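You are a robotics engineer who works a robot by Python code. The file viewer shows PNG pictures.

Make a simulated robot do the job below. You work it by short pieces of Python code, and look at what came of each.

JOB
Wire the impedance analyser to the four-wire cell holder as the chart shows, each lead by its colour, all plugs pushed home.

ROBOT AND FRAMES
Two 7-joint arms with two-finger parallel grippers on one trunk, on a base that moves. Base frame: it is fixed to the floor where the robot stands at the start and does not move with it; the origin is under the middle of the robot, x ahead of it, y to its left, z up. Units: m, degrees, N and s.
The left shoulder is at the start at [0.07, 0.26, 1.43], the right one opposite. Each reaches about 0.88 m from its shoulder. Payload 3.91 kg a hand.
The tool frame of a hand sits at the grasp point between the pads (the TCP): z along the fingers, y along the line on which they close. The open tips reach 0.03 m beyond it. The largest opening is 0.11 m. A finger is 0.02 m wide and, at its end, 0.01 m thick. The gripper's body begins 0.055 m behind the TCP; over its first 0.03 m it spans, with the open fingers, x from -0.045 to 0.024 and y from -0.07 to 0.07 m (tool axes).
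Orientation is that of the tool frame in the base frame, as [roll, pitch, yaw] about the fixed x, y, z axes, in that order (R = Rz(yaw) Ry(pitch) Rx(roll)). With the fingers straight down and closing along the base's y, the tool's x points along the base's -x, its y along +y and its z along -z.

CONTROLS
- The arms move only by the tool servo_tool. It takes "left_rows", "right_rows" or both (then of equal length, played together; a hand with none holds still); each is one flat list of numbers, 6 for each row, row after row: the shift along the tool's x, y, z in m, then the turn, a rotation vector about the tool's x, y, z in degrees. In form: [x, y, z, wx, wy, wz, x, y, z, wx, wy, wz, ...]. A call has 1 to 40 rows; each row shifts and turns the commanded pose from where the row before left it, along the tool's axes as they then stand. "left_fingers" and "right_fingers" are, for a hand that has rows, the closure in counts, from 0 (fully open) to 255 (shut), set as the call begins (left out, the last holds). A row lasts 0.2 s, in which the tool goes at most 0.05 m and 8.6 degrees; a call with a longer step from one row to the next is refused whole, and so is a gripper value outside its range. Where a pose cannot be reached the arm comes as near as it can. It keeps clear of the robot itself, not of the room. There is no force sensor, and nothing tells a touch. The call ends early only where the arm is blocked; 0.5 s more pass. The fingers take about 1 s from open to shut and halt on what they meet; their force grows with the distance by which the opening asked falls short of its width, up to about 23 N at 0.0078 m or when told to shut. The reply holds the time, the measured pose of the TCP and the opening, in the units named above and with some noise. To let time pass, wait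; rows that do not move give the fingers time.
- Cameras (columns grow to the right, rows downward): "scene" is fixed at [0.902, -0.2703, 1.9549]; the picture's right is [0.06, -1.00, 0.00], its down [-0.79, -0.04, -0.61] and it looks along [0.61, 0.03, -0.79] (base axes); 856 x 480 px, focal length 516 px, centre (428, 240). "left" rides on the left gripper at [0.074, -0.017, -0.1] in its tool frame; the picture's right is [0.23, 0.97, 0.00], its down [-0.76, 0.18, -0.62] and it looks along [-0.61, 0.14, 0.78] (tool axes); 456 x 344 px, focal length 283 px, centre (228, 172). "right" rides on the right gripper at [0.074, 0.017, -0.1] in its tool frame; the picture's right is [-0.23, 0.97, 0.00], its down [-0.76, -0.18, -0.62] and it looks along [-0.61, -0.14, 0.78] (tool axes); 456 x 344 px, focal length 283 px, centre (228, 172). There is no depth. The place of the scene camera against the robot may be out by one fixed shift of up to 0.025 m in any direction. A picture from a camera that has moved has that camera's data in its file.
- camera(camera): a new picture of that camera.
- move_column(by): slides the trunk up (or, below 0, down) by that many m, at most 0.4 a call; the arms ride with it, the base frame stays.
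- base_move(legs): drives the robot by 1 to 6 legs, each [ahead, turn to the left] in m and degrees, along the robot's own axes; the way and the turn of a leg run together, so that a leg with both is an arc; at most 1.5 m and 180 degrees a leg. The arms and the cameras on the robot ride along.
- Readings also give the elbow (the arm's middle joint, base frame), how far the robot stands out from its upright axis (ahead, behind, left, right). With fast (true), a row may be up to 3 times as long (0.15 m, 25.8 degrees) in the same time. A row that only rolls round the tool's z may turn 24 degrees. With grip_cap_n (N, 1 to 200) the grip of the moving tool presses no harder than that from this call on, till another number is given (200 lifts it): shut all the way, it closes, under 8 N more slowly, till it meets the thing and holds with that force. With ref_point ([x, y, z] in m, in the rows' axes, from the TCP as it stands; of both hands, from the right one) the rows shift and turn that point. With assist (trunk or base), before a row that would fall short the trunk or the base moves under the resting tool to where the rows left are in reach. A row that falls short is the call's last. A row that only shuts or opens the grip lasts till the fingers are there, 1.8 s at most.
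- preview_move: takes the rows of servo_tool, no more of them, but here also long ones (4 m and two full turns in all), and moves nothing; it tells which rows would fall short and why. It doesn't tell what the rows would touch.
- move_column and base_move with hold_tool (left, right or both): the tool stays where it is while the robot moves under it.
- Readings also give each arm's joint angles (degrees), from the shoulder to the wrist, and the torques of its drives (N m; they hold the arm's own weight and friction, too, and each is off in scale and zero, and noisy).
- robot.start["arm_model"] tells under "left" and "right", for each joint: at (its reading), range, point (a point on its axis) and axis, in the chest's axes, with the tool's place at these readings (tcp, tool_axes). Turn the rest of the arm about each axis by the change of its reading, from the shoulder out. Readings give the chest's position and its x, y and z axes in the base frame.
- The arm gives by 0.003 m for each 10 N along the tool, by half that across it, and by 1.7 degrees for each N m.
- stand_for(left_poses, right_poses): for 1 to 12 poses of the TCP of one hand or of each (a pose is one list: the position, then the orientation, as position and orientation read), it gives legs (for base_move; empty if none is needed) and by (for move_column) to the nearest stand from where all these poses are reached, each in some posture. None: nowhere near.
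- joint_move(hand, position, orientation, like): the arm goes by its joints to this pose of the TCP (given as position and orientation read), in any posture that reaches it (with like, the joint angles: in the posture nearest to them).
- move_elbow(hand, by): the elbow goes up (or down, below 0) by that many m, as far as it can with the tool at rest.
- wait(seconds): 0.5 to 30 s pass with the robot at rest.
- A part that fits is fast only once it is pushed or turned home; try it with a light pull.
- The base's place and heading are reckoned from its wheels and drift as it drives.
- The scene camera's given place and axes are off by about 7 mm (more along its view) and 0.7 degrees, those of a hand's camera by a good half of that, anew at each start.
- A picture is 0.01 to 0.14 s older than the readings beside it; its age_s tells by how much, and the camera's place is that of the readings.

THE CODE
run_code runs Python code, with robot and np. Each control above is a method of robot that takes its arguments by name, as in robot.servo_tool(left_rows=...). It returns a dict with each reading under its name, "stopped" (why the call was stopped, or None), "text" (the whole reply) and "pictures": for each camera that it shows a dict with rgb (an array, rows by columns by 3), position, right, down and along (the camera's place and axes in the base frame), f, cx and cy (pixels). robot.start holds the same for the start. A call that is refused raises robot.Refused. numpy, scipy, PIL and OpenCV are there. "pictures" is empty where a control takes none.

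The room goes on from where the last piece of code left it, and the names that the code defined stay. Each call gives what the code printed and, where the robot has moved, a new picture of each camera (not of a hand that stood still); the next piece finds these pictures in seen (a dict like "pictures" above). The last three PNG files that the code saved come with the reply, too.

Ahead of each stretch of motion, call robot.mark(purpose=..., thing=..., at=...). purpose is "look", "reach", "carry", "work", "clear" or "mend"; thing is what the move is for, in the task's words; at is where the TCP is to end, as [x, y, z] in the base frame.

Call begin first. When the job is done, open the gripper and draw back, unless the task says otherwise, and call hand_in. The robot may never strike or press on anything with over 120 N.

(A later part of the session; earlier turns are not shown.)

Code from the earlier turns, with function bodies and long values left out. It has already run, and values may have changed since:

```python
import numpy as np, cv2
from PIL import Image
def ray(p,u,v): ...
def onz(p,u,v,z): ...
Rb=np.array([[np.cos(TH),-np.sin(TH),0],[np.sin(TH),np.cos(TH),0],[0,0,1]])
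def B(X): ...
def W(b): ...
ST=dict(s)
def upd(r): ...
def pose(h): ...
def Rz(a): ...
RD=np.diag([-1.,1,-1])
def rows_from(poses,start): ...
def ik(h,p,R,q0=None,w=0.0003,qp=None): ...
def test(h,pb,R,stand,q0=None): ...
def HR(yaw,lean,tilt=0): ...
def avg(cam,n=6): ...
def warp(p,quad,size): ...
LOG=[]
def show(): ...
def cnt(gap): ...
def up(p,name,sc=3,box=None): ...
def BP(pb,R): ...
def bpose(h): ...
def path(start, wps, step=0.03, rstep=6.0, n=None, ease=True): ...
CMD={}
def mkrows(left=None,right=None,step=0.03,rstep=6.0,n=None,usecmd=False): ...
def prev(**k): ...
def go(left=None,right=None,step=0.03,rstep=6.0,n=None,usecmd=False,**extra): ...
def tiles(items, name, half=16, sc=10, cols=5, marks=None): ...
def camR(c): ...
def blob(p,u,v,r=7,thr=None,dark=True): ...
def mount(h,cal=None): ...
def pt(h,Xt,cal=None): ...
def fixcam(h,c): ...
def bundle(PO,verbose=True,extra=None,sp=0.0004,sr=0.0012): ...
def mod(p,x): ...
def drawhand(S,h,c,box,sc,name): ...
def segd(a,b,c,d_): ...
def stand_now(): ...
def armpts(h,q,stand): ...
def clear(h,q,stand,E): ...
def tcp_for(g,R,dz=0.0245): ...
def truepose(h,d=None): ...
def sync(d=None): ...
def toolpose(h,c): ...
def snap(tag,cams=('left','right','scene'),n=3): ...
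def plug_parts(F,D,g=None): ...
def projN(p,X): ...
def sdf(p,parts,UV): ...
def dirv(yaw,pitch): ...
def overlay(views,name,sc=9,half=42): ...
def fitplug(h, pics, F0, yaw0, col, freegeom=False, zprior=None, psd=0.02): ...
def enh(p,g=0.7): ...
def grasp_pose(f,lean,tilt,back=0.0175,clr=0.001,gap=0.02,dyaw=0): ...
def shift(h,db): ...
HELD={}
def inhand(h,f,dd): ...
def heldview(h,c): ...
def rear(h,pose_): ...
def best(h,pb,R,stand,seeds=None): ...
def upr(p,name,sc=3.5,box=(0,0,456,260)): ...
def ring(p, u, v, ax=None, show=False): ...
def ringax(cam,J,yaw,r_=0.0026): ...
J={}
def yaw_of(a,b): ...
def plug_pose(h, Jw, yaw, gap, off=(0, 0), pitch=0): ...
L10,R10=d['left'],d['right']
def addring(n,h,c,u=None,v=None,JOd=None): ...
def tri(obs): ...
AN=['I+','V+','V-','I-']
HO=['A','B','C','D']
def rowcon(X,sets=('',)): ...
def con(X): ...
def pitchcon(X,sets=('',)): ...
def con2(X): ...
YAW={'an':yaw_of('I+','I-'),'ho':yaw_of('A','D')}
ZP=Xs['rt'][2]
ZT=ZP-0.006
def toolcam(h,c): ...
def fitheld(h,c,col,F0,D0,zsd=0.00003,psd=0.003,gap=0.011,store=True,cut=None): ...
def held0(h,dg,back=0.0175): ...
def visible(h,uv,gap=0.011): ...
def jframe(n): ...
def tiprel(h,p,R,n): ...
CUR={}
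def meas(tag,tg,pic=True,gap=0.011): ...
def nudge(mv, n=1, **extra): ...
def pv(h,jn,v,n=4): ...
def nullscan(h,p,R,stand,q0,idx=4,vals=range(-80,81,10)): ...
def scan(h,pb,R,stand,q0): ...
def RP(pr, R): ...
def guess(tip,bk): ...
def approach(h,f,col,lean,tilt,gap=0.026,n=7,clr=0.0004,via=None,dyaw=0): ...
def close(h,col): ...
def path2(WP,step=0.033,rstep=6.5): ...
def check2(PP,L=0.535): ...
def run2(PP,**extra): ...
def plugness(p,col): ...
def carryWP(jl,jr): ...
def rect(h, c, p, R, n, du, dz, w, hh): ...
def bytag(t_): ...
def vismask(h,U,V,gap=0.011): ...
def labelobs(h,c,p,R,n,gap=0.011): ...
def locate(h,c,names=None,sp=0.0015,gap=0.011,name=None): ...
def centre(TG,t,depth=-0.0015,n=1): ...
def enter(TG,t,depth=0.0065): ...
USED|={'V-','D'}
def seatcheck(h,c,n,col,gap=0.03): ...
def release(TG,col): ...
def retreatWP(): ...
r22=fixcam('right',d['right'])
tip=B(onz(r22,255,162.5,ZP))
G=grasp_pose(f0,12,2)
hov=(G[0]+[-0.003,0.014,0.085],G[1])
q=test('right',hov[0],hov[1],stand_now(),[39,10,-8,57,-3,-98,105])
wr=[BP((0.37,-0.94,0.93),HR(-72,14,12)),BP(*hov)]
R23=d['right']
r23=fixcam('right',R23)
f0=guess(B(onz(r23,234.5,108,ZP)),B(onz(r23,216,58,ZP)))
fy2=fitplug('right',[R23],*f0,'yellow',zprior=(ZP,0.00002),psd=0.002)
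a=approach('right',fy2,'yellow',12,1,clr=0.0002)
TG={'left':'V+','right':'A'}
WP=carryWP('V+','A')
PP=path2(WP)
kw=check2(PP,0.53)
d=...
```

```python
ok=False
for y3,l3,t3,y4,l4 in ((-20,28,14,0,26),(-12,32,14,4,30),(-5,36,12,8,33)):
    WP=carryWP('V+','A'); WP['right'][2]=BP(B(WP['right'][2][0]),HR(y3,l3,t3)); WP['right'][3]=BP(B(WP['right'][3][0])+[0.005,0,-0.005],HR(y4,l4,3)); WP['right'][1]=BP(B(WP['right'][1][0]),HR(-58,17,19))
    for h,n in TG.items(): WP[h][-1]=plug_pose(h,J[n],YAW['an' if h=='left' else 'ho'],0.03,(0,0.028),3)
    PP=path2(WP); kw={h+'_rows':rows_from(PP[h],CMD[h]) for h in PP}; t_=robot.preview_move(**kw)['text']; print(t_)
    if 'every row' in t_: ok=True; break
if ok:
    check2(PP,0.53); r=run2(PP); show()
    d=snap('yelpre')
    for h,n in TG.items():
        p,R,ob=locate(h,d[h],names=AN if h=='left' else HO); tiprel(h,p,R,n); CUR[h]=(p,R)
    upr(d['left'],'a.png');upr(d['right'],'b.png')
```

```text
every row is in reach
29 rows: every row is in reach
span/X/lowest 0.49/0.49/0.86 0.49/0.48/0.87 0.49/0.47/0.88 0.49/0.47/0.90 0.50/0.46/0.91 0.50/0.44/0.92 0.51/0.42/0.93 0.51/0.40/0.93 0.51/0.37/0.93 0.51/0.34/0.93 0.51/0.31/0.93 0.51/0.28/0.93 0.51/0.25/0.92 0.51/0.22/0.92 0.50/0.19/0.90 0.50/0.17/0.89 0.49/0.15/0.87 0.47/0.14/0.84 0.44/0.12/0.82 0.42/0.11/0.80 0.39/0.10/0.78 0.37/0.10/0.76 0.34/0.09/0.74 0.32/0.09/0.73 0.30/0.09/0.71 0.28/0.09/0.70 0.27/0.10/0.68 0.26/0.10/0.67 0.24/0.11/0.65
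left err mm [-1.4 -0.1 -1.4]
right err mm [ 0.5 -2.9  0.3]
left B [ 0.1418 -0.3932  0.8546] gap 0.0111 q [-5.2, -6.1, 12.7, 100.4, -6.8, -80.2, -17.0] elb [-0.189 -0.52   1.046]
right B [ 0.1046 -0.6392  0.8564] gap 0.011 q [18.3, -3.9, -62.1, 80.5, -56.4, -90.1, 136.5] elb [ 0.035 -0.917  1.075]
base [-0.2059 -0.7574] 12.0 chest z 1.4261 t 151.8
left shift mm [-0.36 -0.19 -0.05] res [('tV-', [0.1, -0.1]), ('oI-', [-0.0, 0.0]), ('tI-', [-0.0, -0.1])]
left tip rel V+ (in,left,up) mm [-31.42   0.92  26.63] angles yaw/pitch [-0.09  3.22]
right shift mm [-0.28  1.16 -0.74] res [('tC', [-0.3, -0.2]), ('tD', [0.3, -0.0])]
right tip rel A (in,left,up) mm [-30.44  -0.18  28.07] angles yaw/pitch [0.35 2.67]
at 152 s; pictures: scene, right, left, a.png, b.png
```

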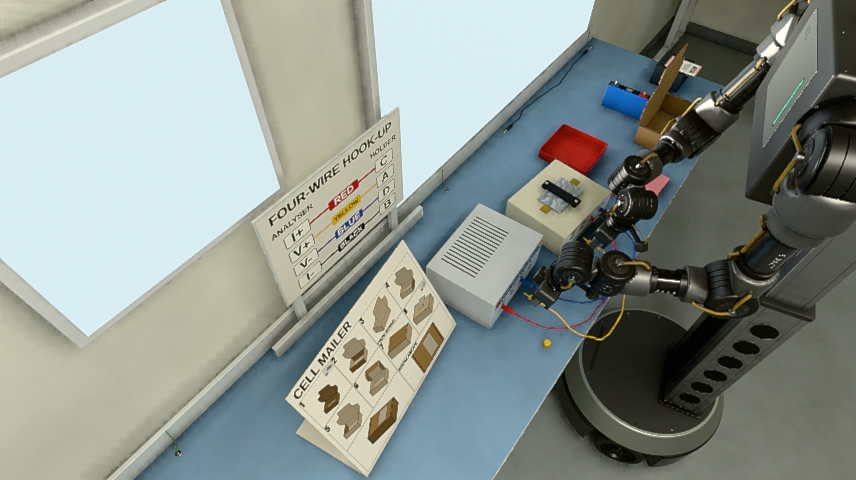

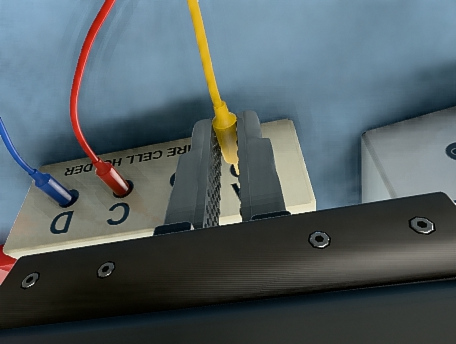

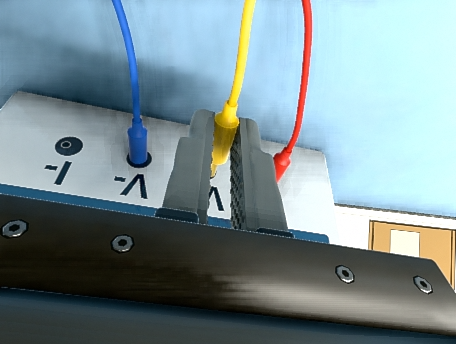

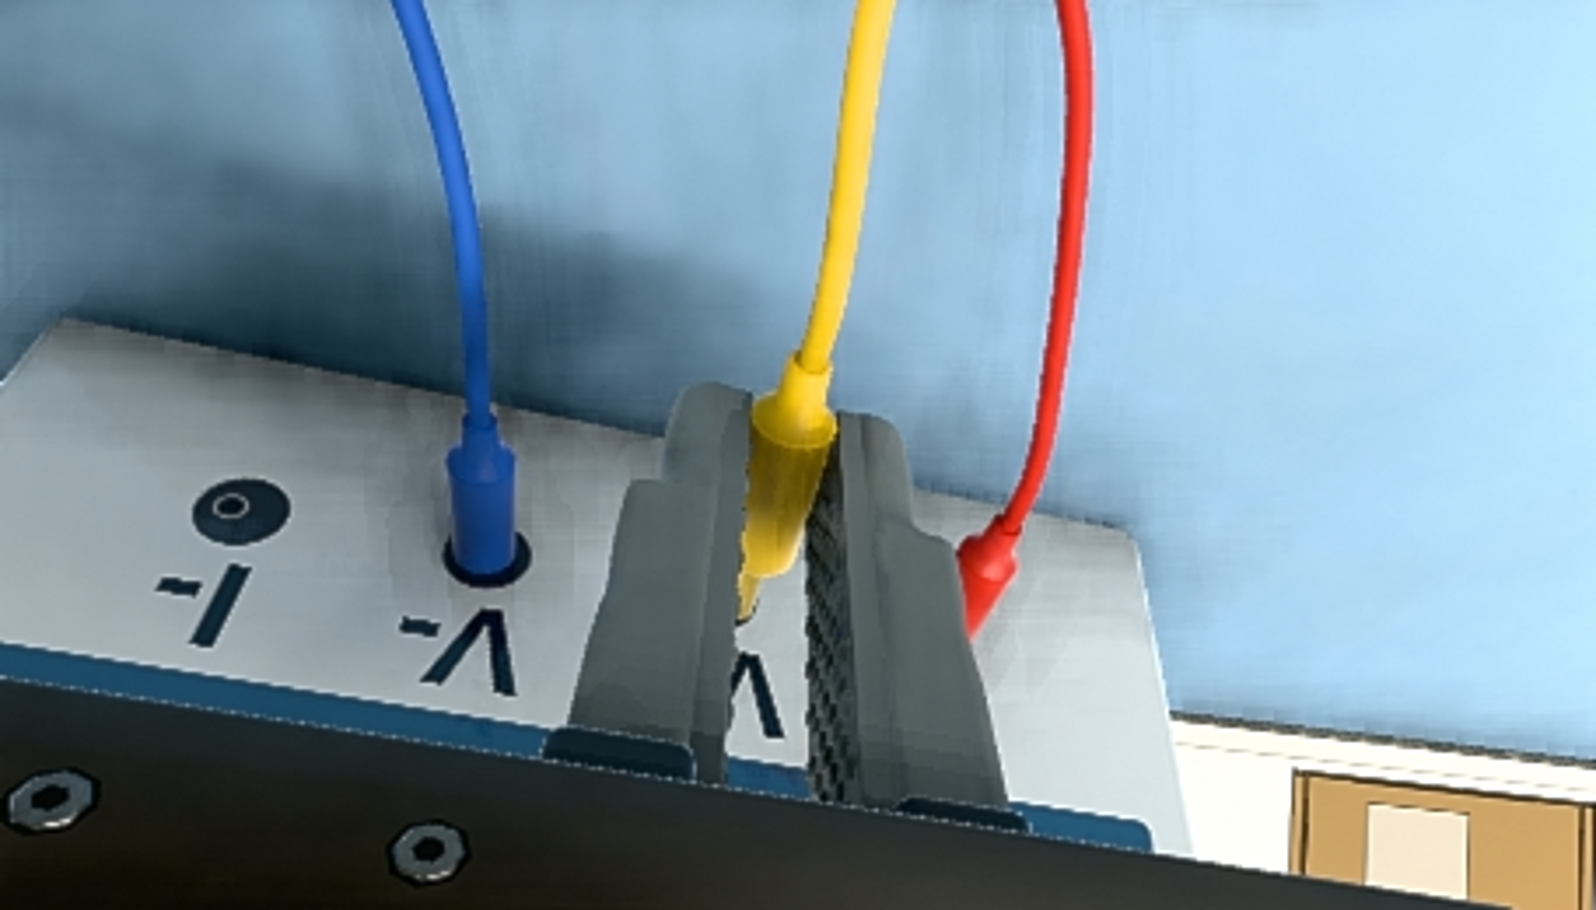

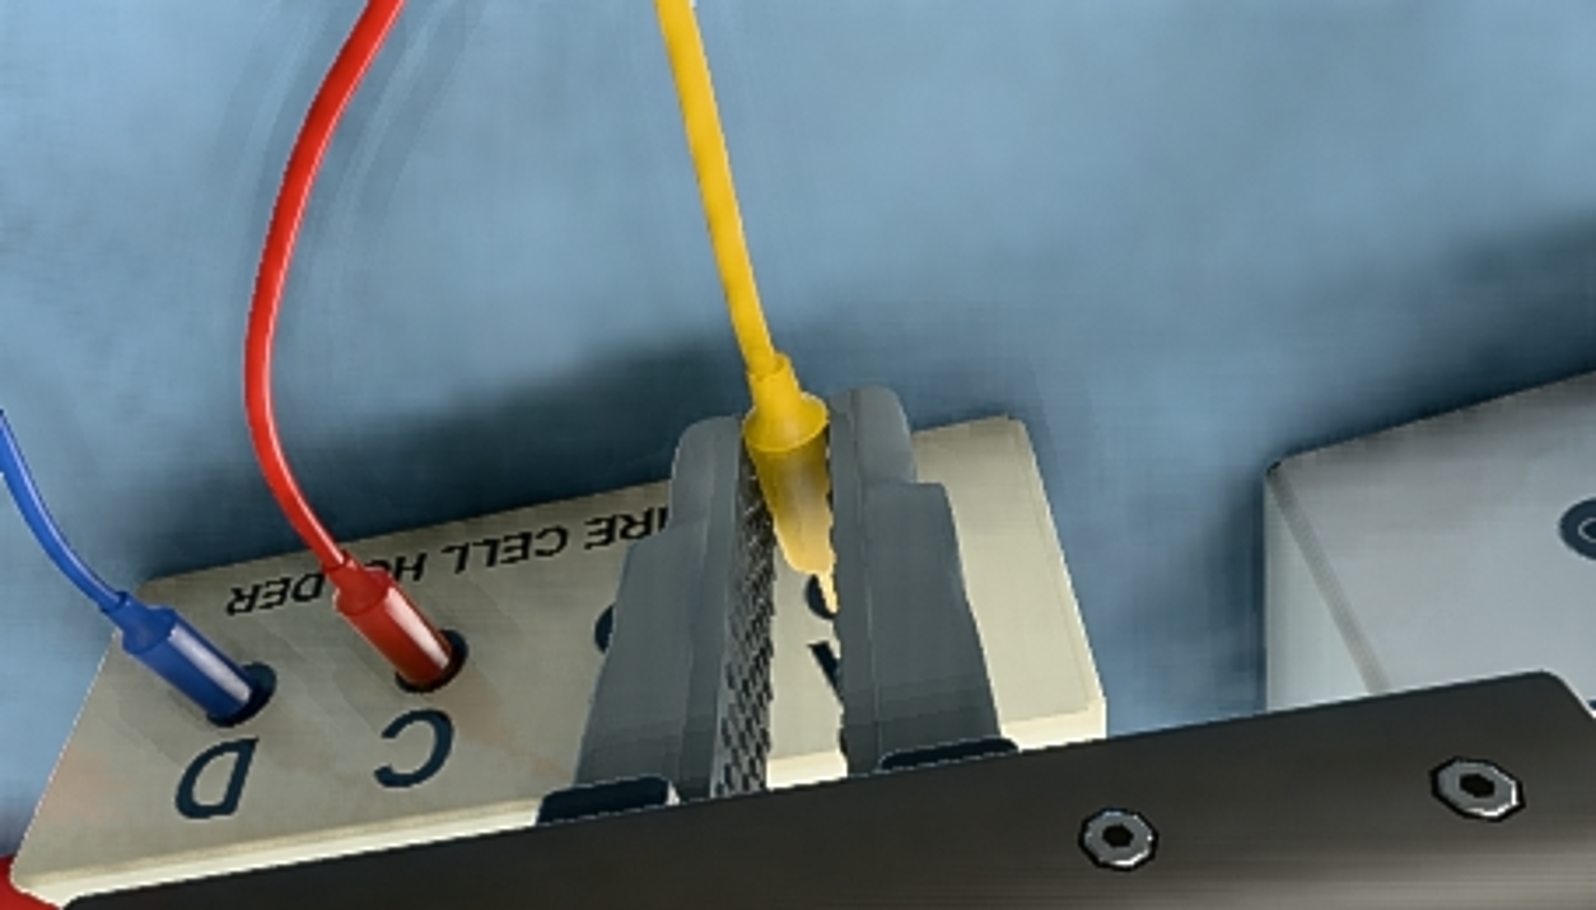

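```python
def tomouth(TG,col):
    for h in TG: CMD[h]=((CMD[h][0]+CUR[h][0])/2,CUR[h][1])
    yw={'left':YAW['an'],'right':YAW['ho']}
    WP={h:[plug_pose(h,J[n],yw[h],0.014,(0,0.005)),plug_pose(h,J[n],yw[h],0.003,(0,0.0002))] for h,n in TG.items()}
    kw,_=mkrows(left=WP['left']+[plug_pose('left',J[TG['left']],yw['left'],-0.026)],right=WP['right']+[plug_pose('right',J[TG['right']],yw['right'],-0.026)],usecmd=True,n=10)
    t_=robot.preview_move(**kw)['text']; print(t_)
    if 'every row' not in t_: return None
    robot.mark(purpose='carry',thing='%s lead plugs to jacks %s and %s'%(col,TG['left'],TG['right']),at=list(WP['left'][-1][0]))
    go(left=WP['left'],right=WP['right'],usecmd=True,n=5)
    return meas(col+'2',TG)
t=tomouth(TG,'yellow')
```

```text
every row is in reach
left err mm [0.4 1.4 0.4] deg [-0.1 -0.   0.1]
right err mm [-0.1 -1.5  0.3] deg [ 0.1 -0.2  0.1]
left shift mm [-1.86 -0.1  -0.57] res [('tV-', [0.0, -0.2]), ('oI-', [0.1, 0.0]), ('tI-', [-0.2, -0.1])]
left tip rel V+ (in,left,up) mm [-4.21  1.44  0.31] angles yaw/pitch [-0.08  0.04]
   torques [9.77, 0.17, -1.71, 9.32, -0.09, 0.35, -0.35] gap 0.0111
right shift mm [ 0.   -0.05 -0.03] res [('tC', [-0.0, -0.1]), ('tD', [0.0, 0.1])]
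right tip rel A (in,left,up) mm [-3.11 -0.55  1.02] angles yaw/pitch [-0.08  0.23]
   torques [16.88, -11.49, 3.4, 5.13, 0.31, -0.28, 0.08] gap 0.011
at 153 s; pictures: scene, right, left, c.png
```

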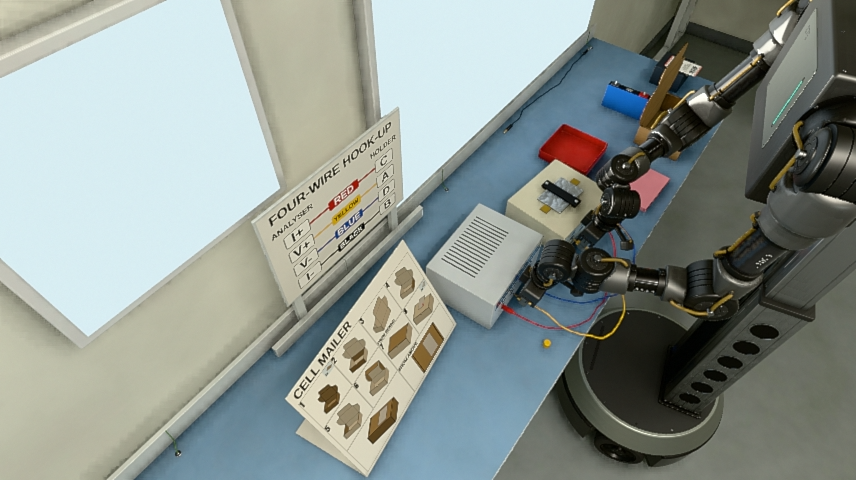

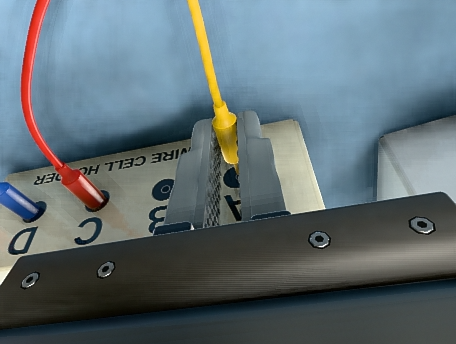

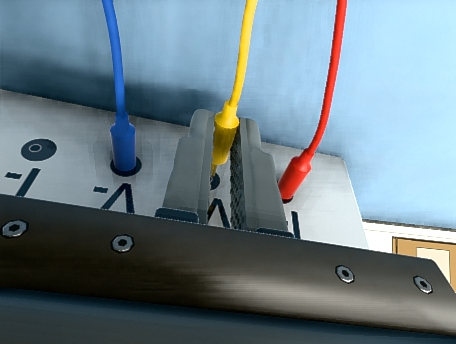

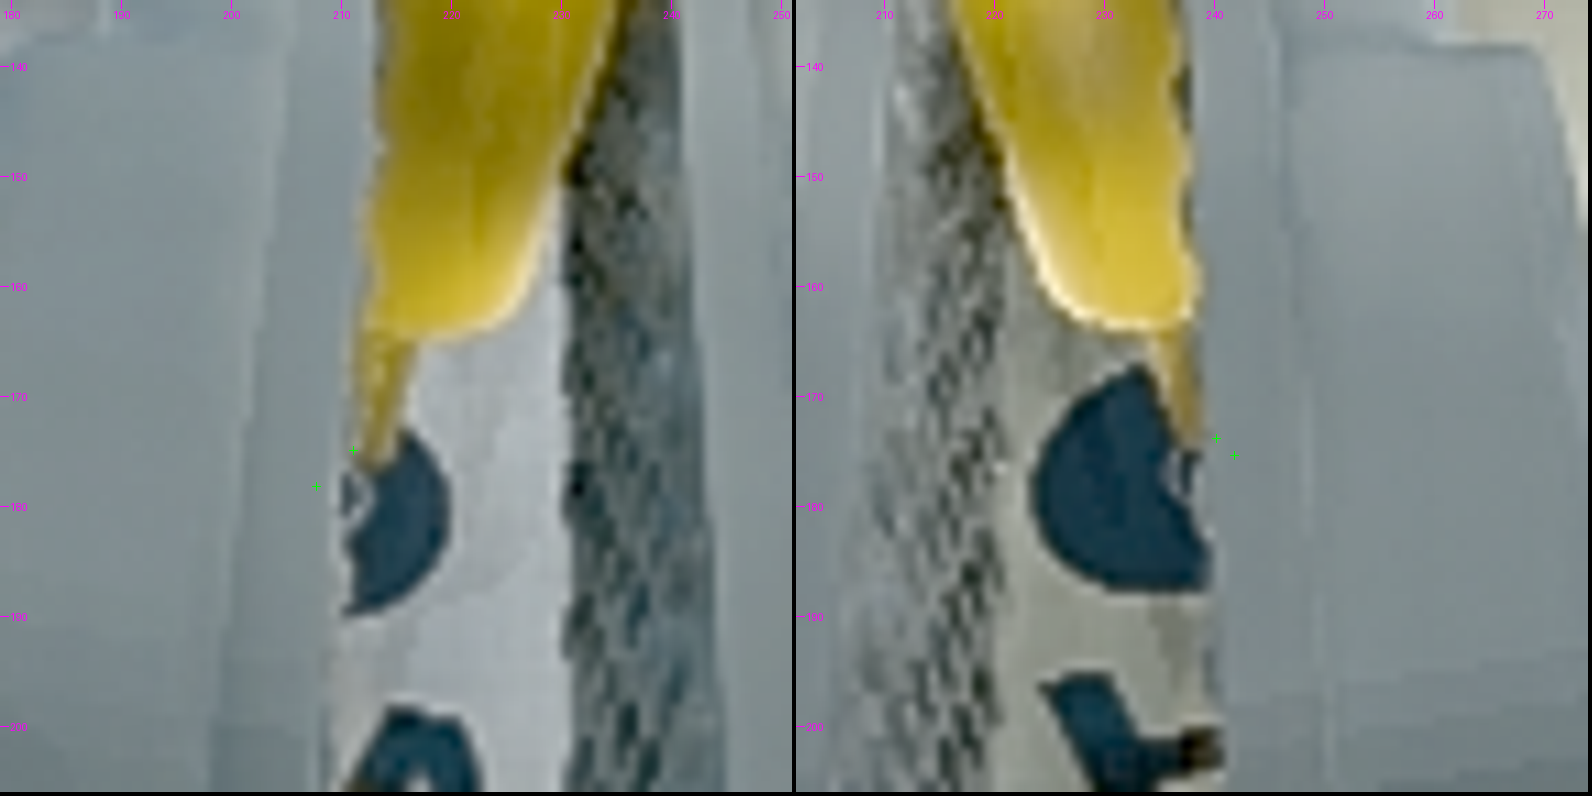

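```python
c=LOG[-1]['right']; p,R=CUR['right']; uv=pt('right',R.T@(J['B']-p)); print('B ring pred',uv,'seen',ring(c,*uv,ringax(fixcam('right',c),J['B'],YAW['ho'])))
robot.mark(purpose='work',thing='yellow lead plugs into jacks V+ and A',at=list(plug_pose('left',J['V+'],YAW['an'],-0.016)[0]))
def centre(TG,t,depth=-0.0015,n=1,k=0.85):
    nudge({h:(n_,(np.array([depth,0,0.0002])-t[h])*[1,k,k]) for h,n_ in TG.items()},n=n)
centre(TG,t)
t=meas('yel3',TG)
if all(np.hypot(t[h][1],t[h][2]-0.0002)<0.001 for h in TG):
    enter(TG,t); t=meas('yel4',TG)
```

```text
B ring pred [166.5003 188.7365] seen [165.6239 189.2292]
left shift mm [-0.51  0.2   0.47] res [('tV-', [0.3, -0.0]), ('oI-', [-0.0, 0.0]), ('tI-', [-0.2, 0.0])]
left tip rel V+ (in,left,up) mm [-0.22  0.93  0.62] angles yaw/pitch [-0.07  0.04]
   torques [10.01, 0.66, -1.73, 8.85, 0.04, 0.33, -0.25] gap 0.0111
right shift mm [ 0.01  0.49 -0.46] res [('tC', [-0.2, -0.2]), ('tD', [0.2, 0.1])]
right tip rel A (in,left,up) mm [-1.43  0.23  1.24] angles yaw/pitch [-0.05  0.18]
   torques [16.44, -11.54, 3.44, 5.39, 0.32, -0.46, 0.16] gap 0.011
at 154 s; pictures: scene, c.png
```

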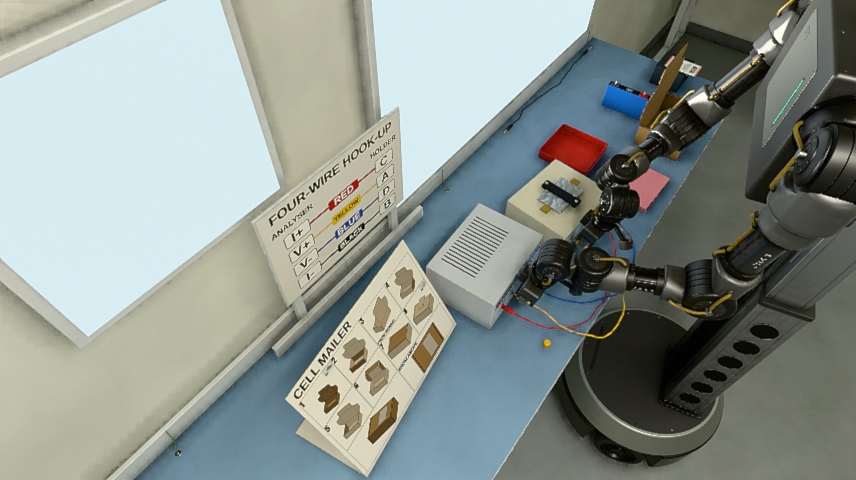

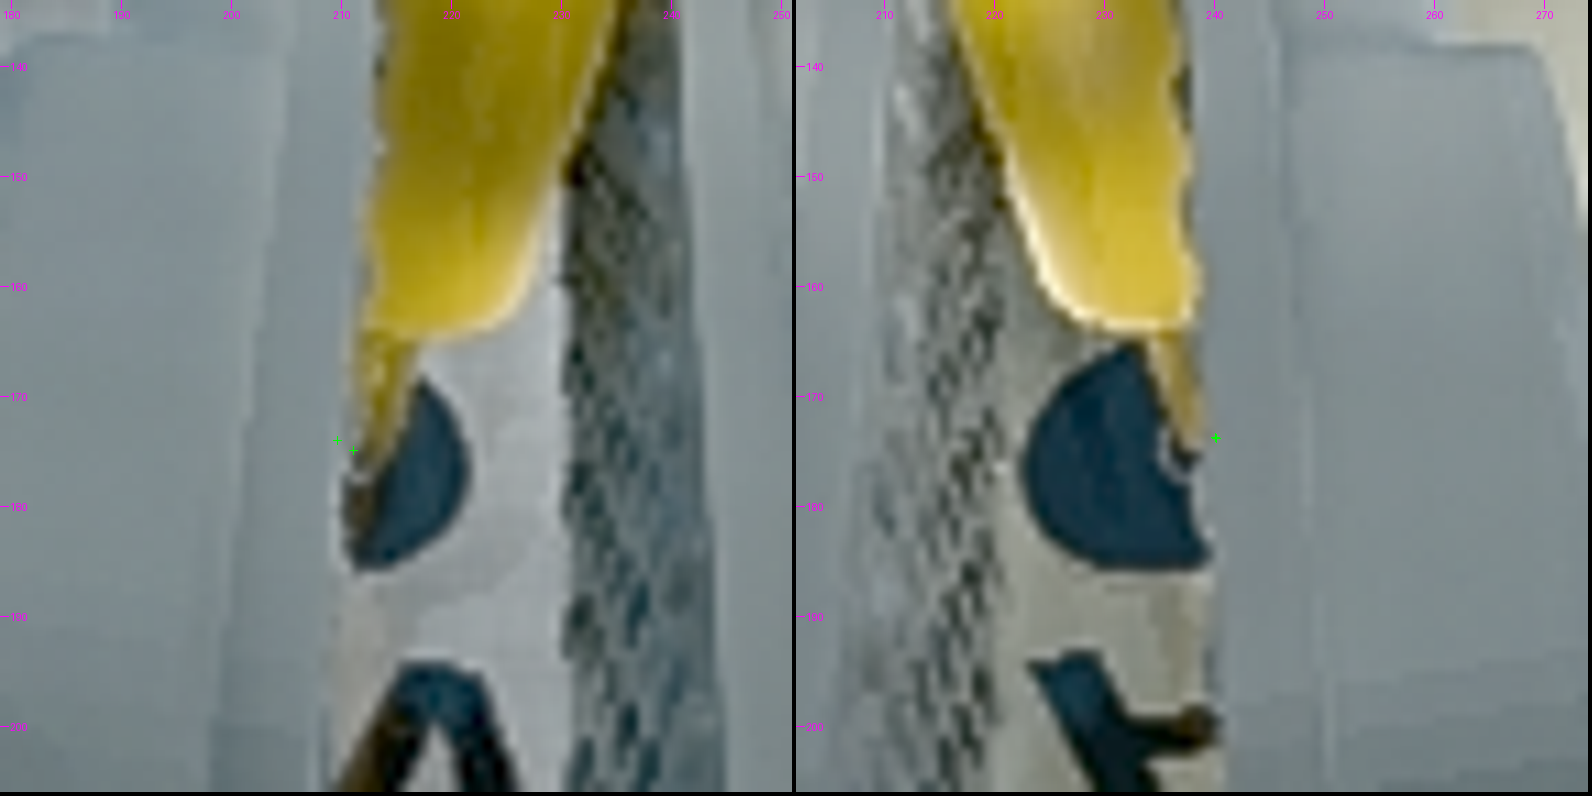

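```python
_vm=vismask
def vismask(h,U,V,gap=0.011):
    ex=(gap-0.011)*1150
    ok=(U>2)&(U<454)&(V>2)&(V<((193+U*0.148) if h=='left' else (259-U*0.152))-4)
    lo,hi=(176-(V-137)*0.24,274+(V-152)*0.19) if h=='left' else (180-(V-155)*0.2,271+(V-138)*0.21)
    return ok&((V<100)|(U<lo-(0 if U.size==4 else 3)-ex+(1.5 if U.size==4 else 0))|(U>hi+(0 if U.size==4 else 3)+ex))
p,R,ob=locate('right',LOG[-1]['right'],names=HO); CUR['right']=(p,R); t['right']=tiprel('right',p,R,'A')
def enter(TG,t,depth=0.0065):
    kw={}
    for h,n_ in TG.items():
        Q=CUR[h][1].T@jframe(n_); c=np.array([0,-0.9*t[h][1],0.9*(0.0002-t[h][2])]); rest=np.array([depth-t[h][0],0,0])/3
        kw[h+'_rows']=[float(x) for x in list(Q@c)+[0,0,0]+(list(Q@rest)+[0,0,0])*3]
    return upd(robot.servo_tool(**kw))
enter(TG,t); t=meas('yel4',TG)
if all(t[h][0]>0.0035 for h in TG):
    nudge({h:(n_,np.array([0.0222-t[h][0],0,0])) for h,n_ in TG.items()},n=5)
    t=meas('yel5',TG)
```

```text
right shift mm [-0.3   0.8  -0.34] res [('oB', [0.0, -0.0]), ('tC', [-0.2, -0.1]), ('tD', [0.2, 0.1])]
right tip rel A (in,left,up) mm [-1.77  0.51  1.35] angles yaw/pitch [-0.02  0.18]
left shift mm [-1.02  0.72  0.45] res [('tI+', [0.1, -0.1]), ('tV-', [0.0, 0.0]), ('oI-', [0.0, 0.0]), ('tI-', [-0.2, -0.0])]
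left tip rel V+ (in,left,up) mm [ 4.52 -0.23 -0.14] angles yaw/pitch [ 0.1  -0.24]
   torques [12.53, 0.35, -2.99, 9.76, 0.07, 0.53, -0.2] gap 0.0111
right shift mm [ 0.58  0.53 -0.19] res [('oB', [0.1, -0.0]), ('tB', [-0.1, 0.1]), ('tC', [-0.3, -0.1]), ('tD', [0.3, 0.1])]
right tip rel A (in,left,up) mm [4.41 0.17 0.77] angles yaw/pitch [0.06 0.09]
   torques [19.82, -8.27, 4.1, 4.79, 0.51, -1.45, 0.14] gap 0.011
left shift mm [-1.39 -0.01  0.35] res [('tI+', [0.1, 0.0]), ('tV-', [-0.1, -0.1]), ('oI-', [-0.0, 0.0])]
left tip rel V+ (in,left,up) mm [16.29 -0.09 -0.18] angles yaw/pitch [ 0.21 -1.07]
   torques [21.08, -1.47, -4.21, 13.03, -0.35, 3.02, -0.16] gap 0.0111
right shift mm [0.31 0.69 0.26] res [('oB', [0.1, 0.0]), ('tB', [-0.1, 0.0]), ('tC', [-0.1, -0.0])]
right tip rel A (in,left,up) mm [15.9   0.01  0.77] angles yaw/pitch [ 0.09 -0.41]
   torques [29.17, -4.91, 5.49, 4.38, 1.28, -3.16, 0.08] gap 0.011
at 156 s; pictures: scene, right, left, c.png
```

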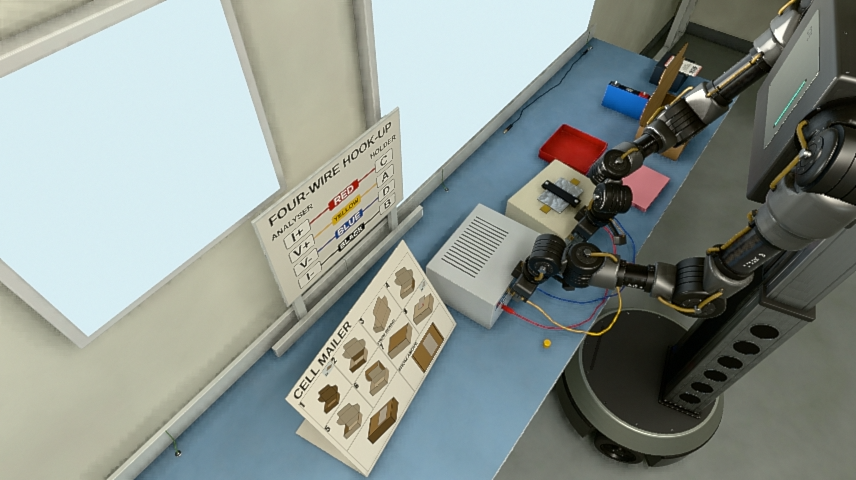

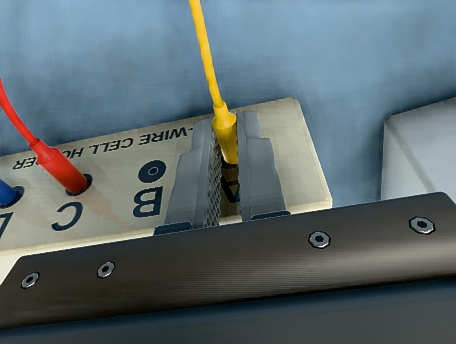

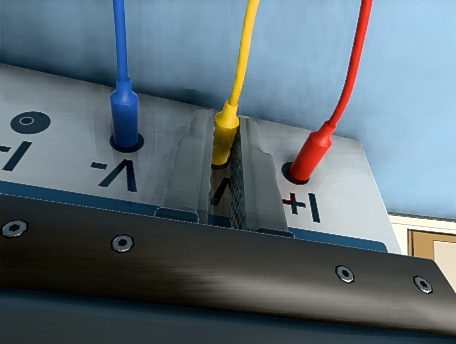

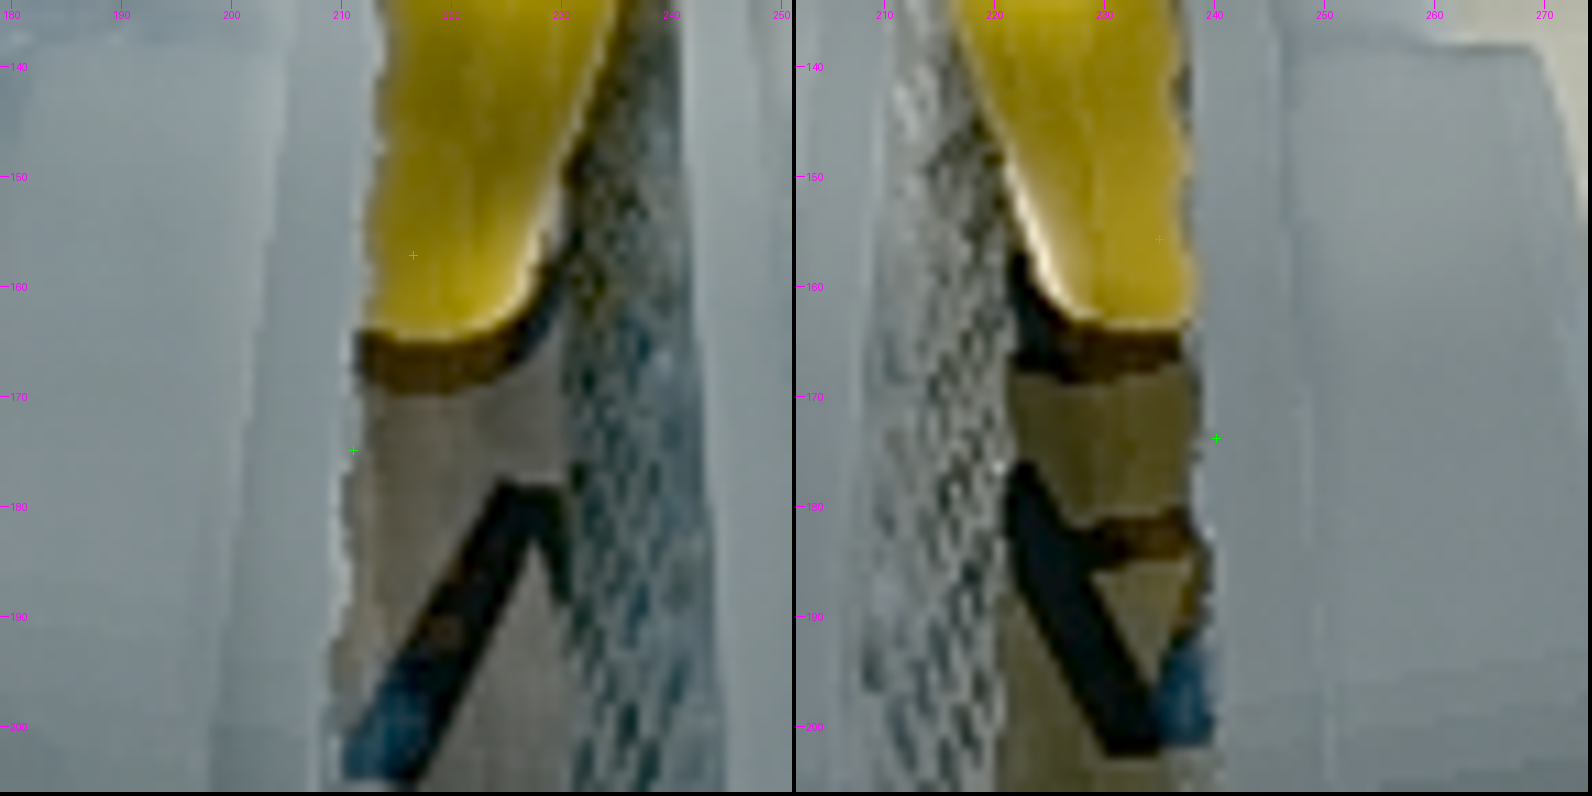

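```python
nudge({h:(n_,np.array([-0.0098,0,0])) for h,n_ in TG.items()},n=3)
t=meas('yel6',TG,pic=False)
tc=toolcam('left',L10)
for uv in [(191,122),(188.5,137),(180,137.5),(175.5,165),(162.5,207),(155,210),(261,150),(272,154),(277,175),(286,231),(293,234)]:
    dd=ray(tc,*uv); X=tc['position']+dd*(0.0097-tc['position'][0])/dd[0]; print(uv,'thick %.4f z %.4f'%(abs(X[1])-0.0055,X[2]))
st=stand_now()
for hd,cz in ((-60,1.30),(-64,1.31),(-66,1.33)):
    print(hd,cz); test('left',(0.577,-0.992,0.793),HR(90,8,6),st[:2]+(hd,cz),[43,22,12,35,18,-83,110])
```

```text
left shift mm [-0.88  0.3   0.08] res [('tI+', [0.1, 0.0]), ('tV-', [-0.2, -0.0]), ('oI-', [0.0, 0.0])]
left tip rel V+ (in,left,up) mm [16.31 -0.09 -0.01] angles yaw/pitch [0.02 0.04]
   torques [9.71, -0.52, -2.59, 8.14, -0.06, -0.16, -0.28] gap 0.0111
right shift mm [0.19 0.76 0.21] res [('oB', [0.1, -0.0]), ('tB', [-0.1, 0.1]), ('tC', [-0.1, -0.0])]
right tip rel A (in,left,up) mm [16.22 -0.09  0.67] angles yaw/pitch [-0.24  0.43]
   torques [18.26, -12.41, 3.59, 5.28, 0.45, 0.07, 0.08] gap 0.011
(191, 122) thick 0.0114 z 0.0151
(188.5, 137) thick 0.0111 z 0.0022
(180, 137.5) thick 0.0145 z 0.0006
(175.5, 165) thick 0.0137 z -0.0181
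(162.5, 207) thick 0.0145 z -0.0396
(155, 210) thick 0.0165 z -0.0412
(261, 150) thick 0.0100 z 0.0031
(272, 154) thick 0.0149 z 0.0016
(277, 175) thick 0.0151 z -0.0129
(286, 231) thick 0.0141 z -0.0415
(293, 234) thick 0.0163 z -0.0423
-60 1.3
left [ 47.  20.  10.  26.  16. -76. 114.] err 0.000 0.0 elb [ 0.31 -0.86  1.08] w5 [ 0.49 -0.99  1.  ] w6 [ 0.56 -1.02  0.98]
-64 1.31
left [ 41.  23.  15.  33.  18. -78. 111.] err 0.000 0.0 elb [ 0.31 -0.86  1.07] w5 [ 0.48 -0.99  0.99] w6 [ 0.56 -1.02  0.98]
-66 1.33
left [ 40.  24.  18.  29.  16. -74. 112.] err 0.000 0.0 elb [ 0.31 -0.87  1.09] w5 [ 0.49 -0.99  1.  ] w6 [ 0.56 -1.02  0.98]
at 157 s; pictures: scene
```

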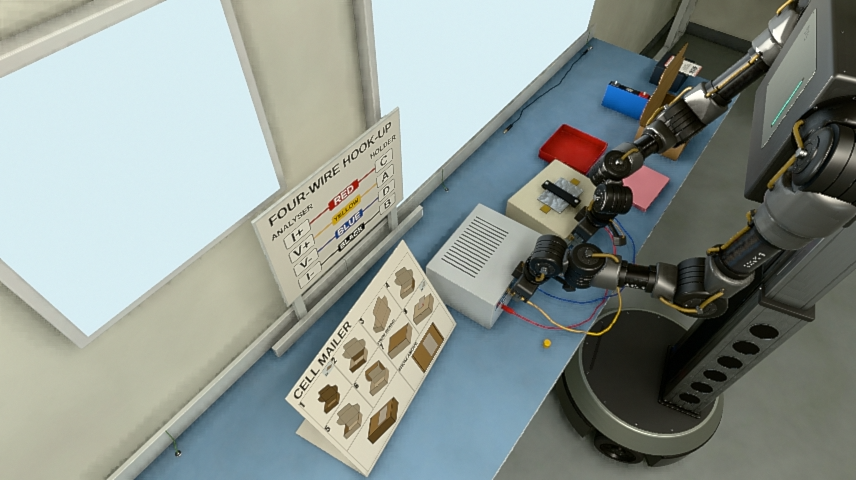

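```python
USED|={'V+','A'}
robot.mark(purpose='clear',thing='yellow lead plugs',at=list(RP((0.41,0.39,1.03),RD)[0]))
V=release(TG,'yellow'); overlay(V,'a.png',sc=7,half=56)
for h in TG: CMD[h]=CUR[h]
def retreatWP(eL,eR):
    o={}
    for h,sg,end in (('left',1,eL),('right',-1,eR)):
        p,R=CMD[h]; o[h]=[(p+Rb@np.array([-0.008,0,0.04]),R),BP(B(p)+[-0.01,0.015*sg,0.105],HR(12*sg,16,4)),end]
    return o
PP=path2(retreatWP(RP((0.41,0.39,1.03),HR(85,16,14)),RP((0.40,-0.19,1.055),HR(-52,18,27))),step=0.03); kw={h+'_rows':rows_from(PP[h],CMD[h]) for h in PP}; t_=robot.preview_move(**kw)['text']; print(t_)
if 'every row' in t_:
    r=run2(PP); show()
    if not r['stopped']:
        robot.mark(purpose='reach',thing='black lead, left plug',at=list(W([0.578,-0.99,0.79])))
        r=upd(robot.base_move(legs=[[0,-75]])); show()
    d=snap('turn_blk'); sync()
```

```text
left shift mm [-1.08  0.19  0.15] res [('tV-', [0.1, 0.1]), ('oI-', [-0.0, -0.0])]
right shift mm [-0.19  1.63 -0.42] res [('tC', [0.0, -0.1])]
right hand would fall short: row 11, 12, 13 (row 11: joint 6 at its end (1 is at the shoulder); short by 0.007 m and 1.0 degrees; another posture of the arm reaches the last pose; with assist the robot looks for a place from which the rows are in reach)
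at 158 s; pictures: scene, right, left, a.png
```

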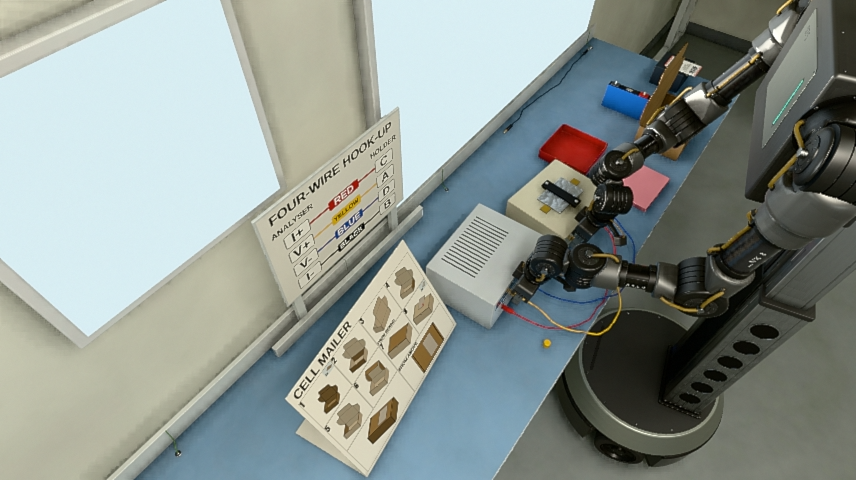

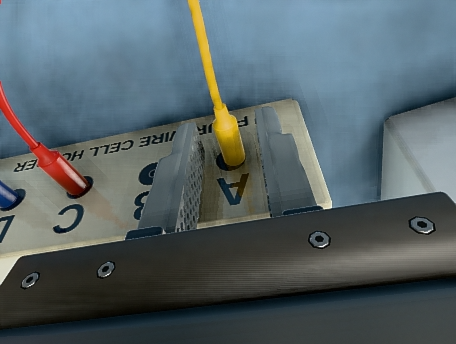

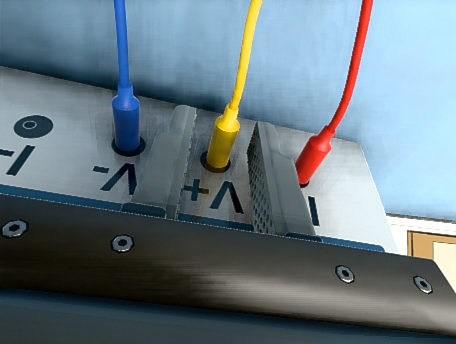

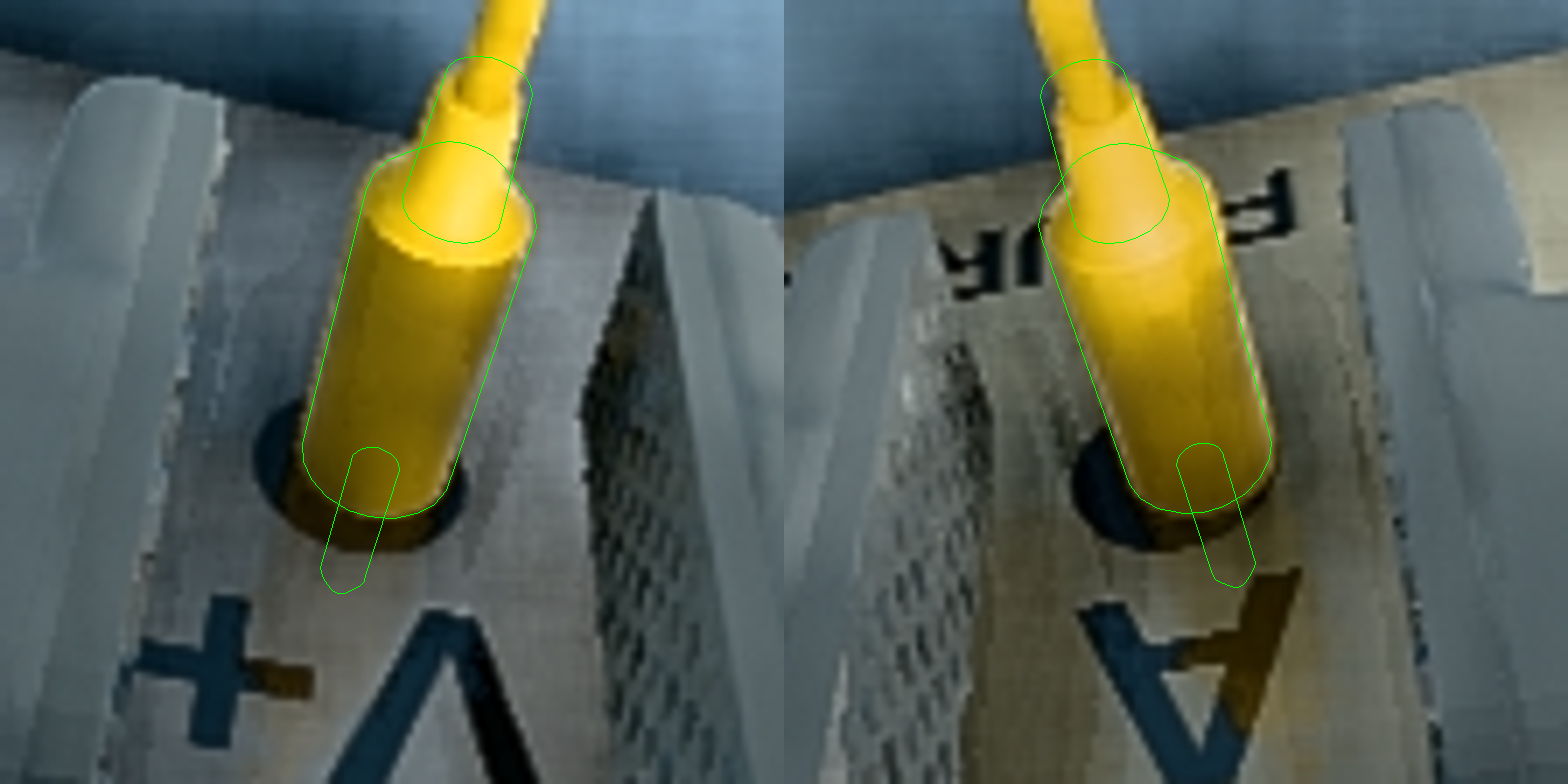

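```python
import inspect
print(stand_now())
```

```text
(np.float64(-0.2059521360512184), np.float64(-0.7574344631663167), np.float64(12.0), 1.4247)
at 158 s; pictures: none, as the robot has not moved
```

```python
eL=RP((0.41,0.39,1.03),HR(85,16,14))
for eR in [RP((0.39,-0.19,1.03),HR(-55,14,22)),RP((0.40,-0.19,1.045),HR(-52,20,32)),RP((0.42,-0.21,1.04),HR(-55,18,28))]:
    PP=path2(retreatWP(eL,eR),step=0.03)
    kw={h+'_rows':rows_from(PP[h],CMD[h]) for h in PP}; print(len(PP['left']),robot.preview_move(**kw)['text'])
    print(B(eL[0]).round(3),B(eR[0]).round(3))
print(B(CMD['left'][0]),B(CMD['right'][0]))
# where the hands sweep in a turn of -75
x,y,a=ST['robot x, y, heading']
for da in range(0,-76,-15):
    print(da,[B(np.array([x,y,0])+Rz(a+da)@np.array(p)).round(2) for p in [(0.41,0.39,1.03),(0.39,-0.19,1.03)]])
```

```text
20 every row is in reach
[ 0.114 -0.291  1.03 ] [ 0.215 -0.862  1.03 ]
20 right hand would fall short: row 12, 14 (row 12: joint 6 at its end (1 is at the shoulder); short by 0.005 m and 1.0 degrees; another posture of the arm reaches the last pose; with assist the robot looks for a place from which the rows are in reach)
[ 0.114 -0.291  1.03 ] [ 0.225 -0.86   1.045]
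20 every row is in reach
[ 0.114 -0.291  1.03 ] [ 0.249 -0.876  1.04 ]
[ 0.1908 -0.3912  0.8301] [ 0.1511 -0.6416  0.8305]
0 [array([ 0.11, -0.29,  1.03]), array([ 0.22, -0.86,  1.03])]
-15 [array([ 0.22, -0.39,  1.03]), array([ 0.17, -0.97,  1.03])]
-30 [array([ 0.3 , -0.51,  1.03]), array([ 0.11, -1.06,  1.03])]
-45 [array([ 0.35, -0.65,  1.03]), array([ 0.02, -1.13,  1.03])]
-60 [array([ 0.36, -0.8 ,  1.03]), array([-0.09, -1.17,  1.03])]
-75 [array([ 0.33, -0.95,  1.03]), array([-0.2 , -1.19,  1.03])]
at 158 s; pictures: scene
```

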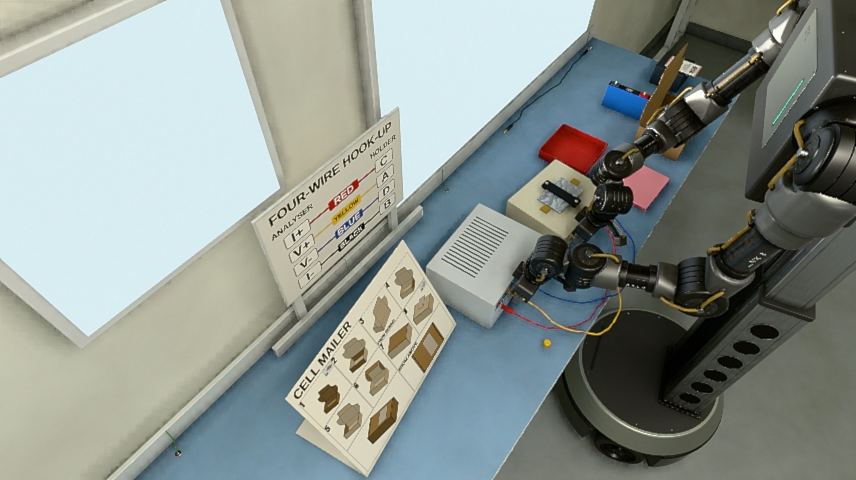

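```python
eR=RP((0.39,-0.19,1.03),HR(-55,14,22))
robot.mark(purpose='clear',thing='yellow lead',at=[float(v) for v in eL[0]])
PP=path2(retreatWP(eL,eR),step=0.03)
r=run2(PP); print(r['stopped'])
d=snap('afteryellow',cams=('scene',))
Image.fromarray(d['scene']['rgb'][130:400,420:720]).resize((1200,1080),Image.LANCZOS).save('a.png')
```

```text
left err mm [-0.8 -1.5  1.1]
right err mm [ 1.3 -1.4 -0.2]
None
at 164 s; pictures: scene, right, left, a.png
```

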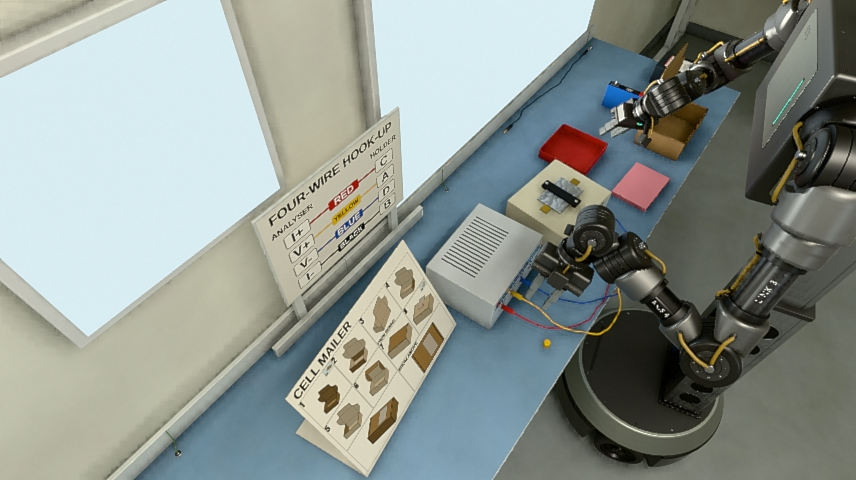

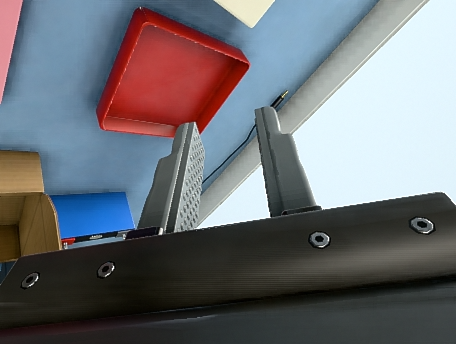

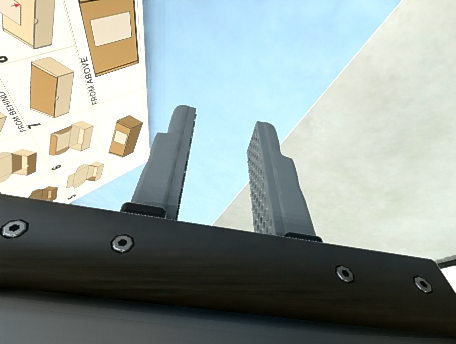

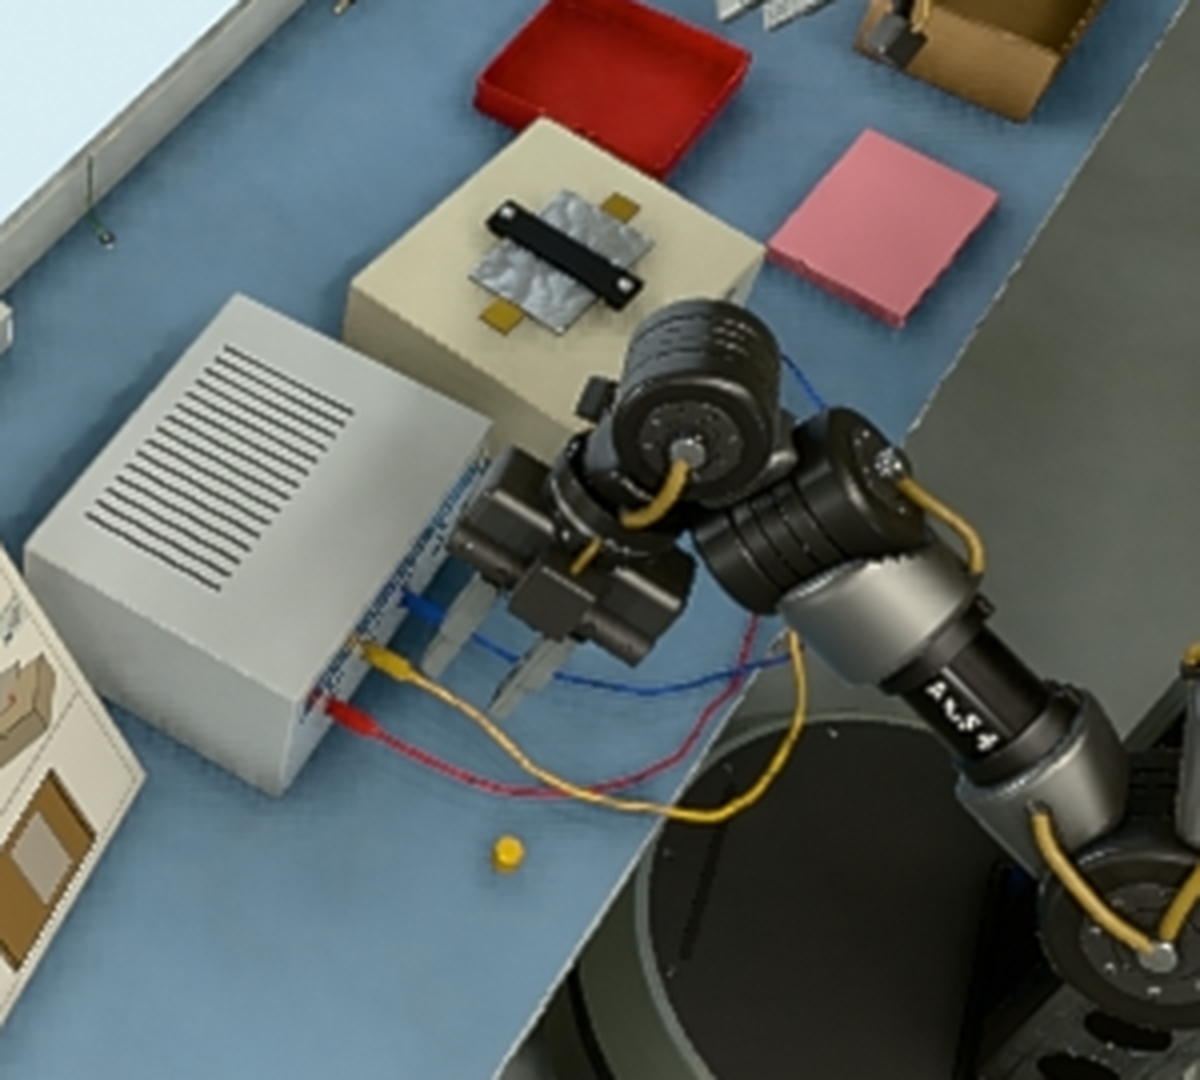

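```python
f0=(np.array([0.580,-0.971,ZP]),90.0)
G=grasp_pose(f0,10,3)
robot.mark(purpose='reach',thing='black lead',at=[float(v) for v in W(G[0])])
r=upd(robot.base_move(legs=[[0,-75]])); print(r['stopped'],stand_now()); sync()
for h in ('left','right'): print(h,B(pose(h)[0]).round(3))
d=snap('blackturn',cams=('scene','left'))
Image.fromarray(d['scene']['rgb'][130:400,420:720]).resize((1200,1080),Image.LANCZOS).save('a.png')
```

```text
plug at tool z 0.0275
None (np.float64(-0.20530651608430242), np.float64(-0.755182092224771), np.float64(-62.0), 1.425)
left [ 0.327 -0.939  1.031]
right [-0.198 -1.193  1.03 ]
at 167 s; pictures: scene, right, left, a.png
```

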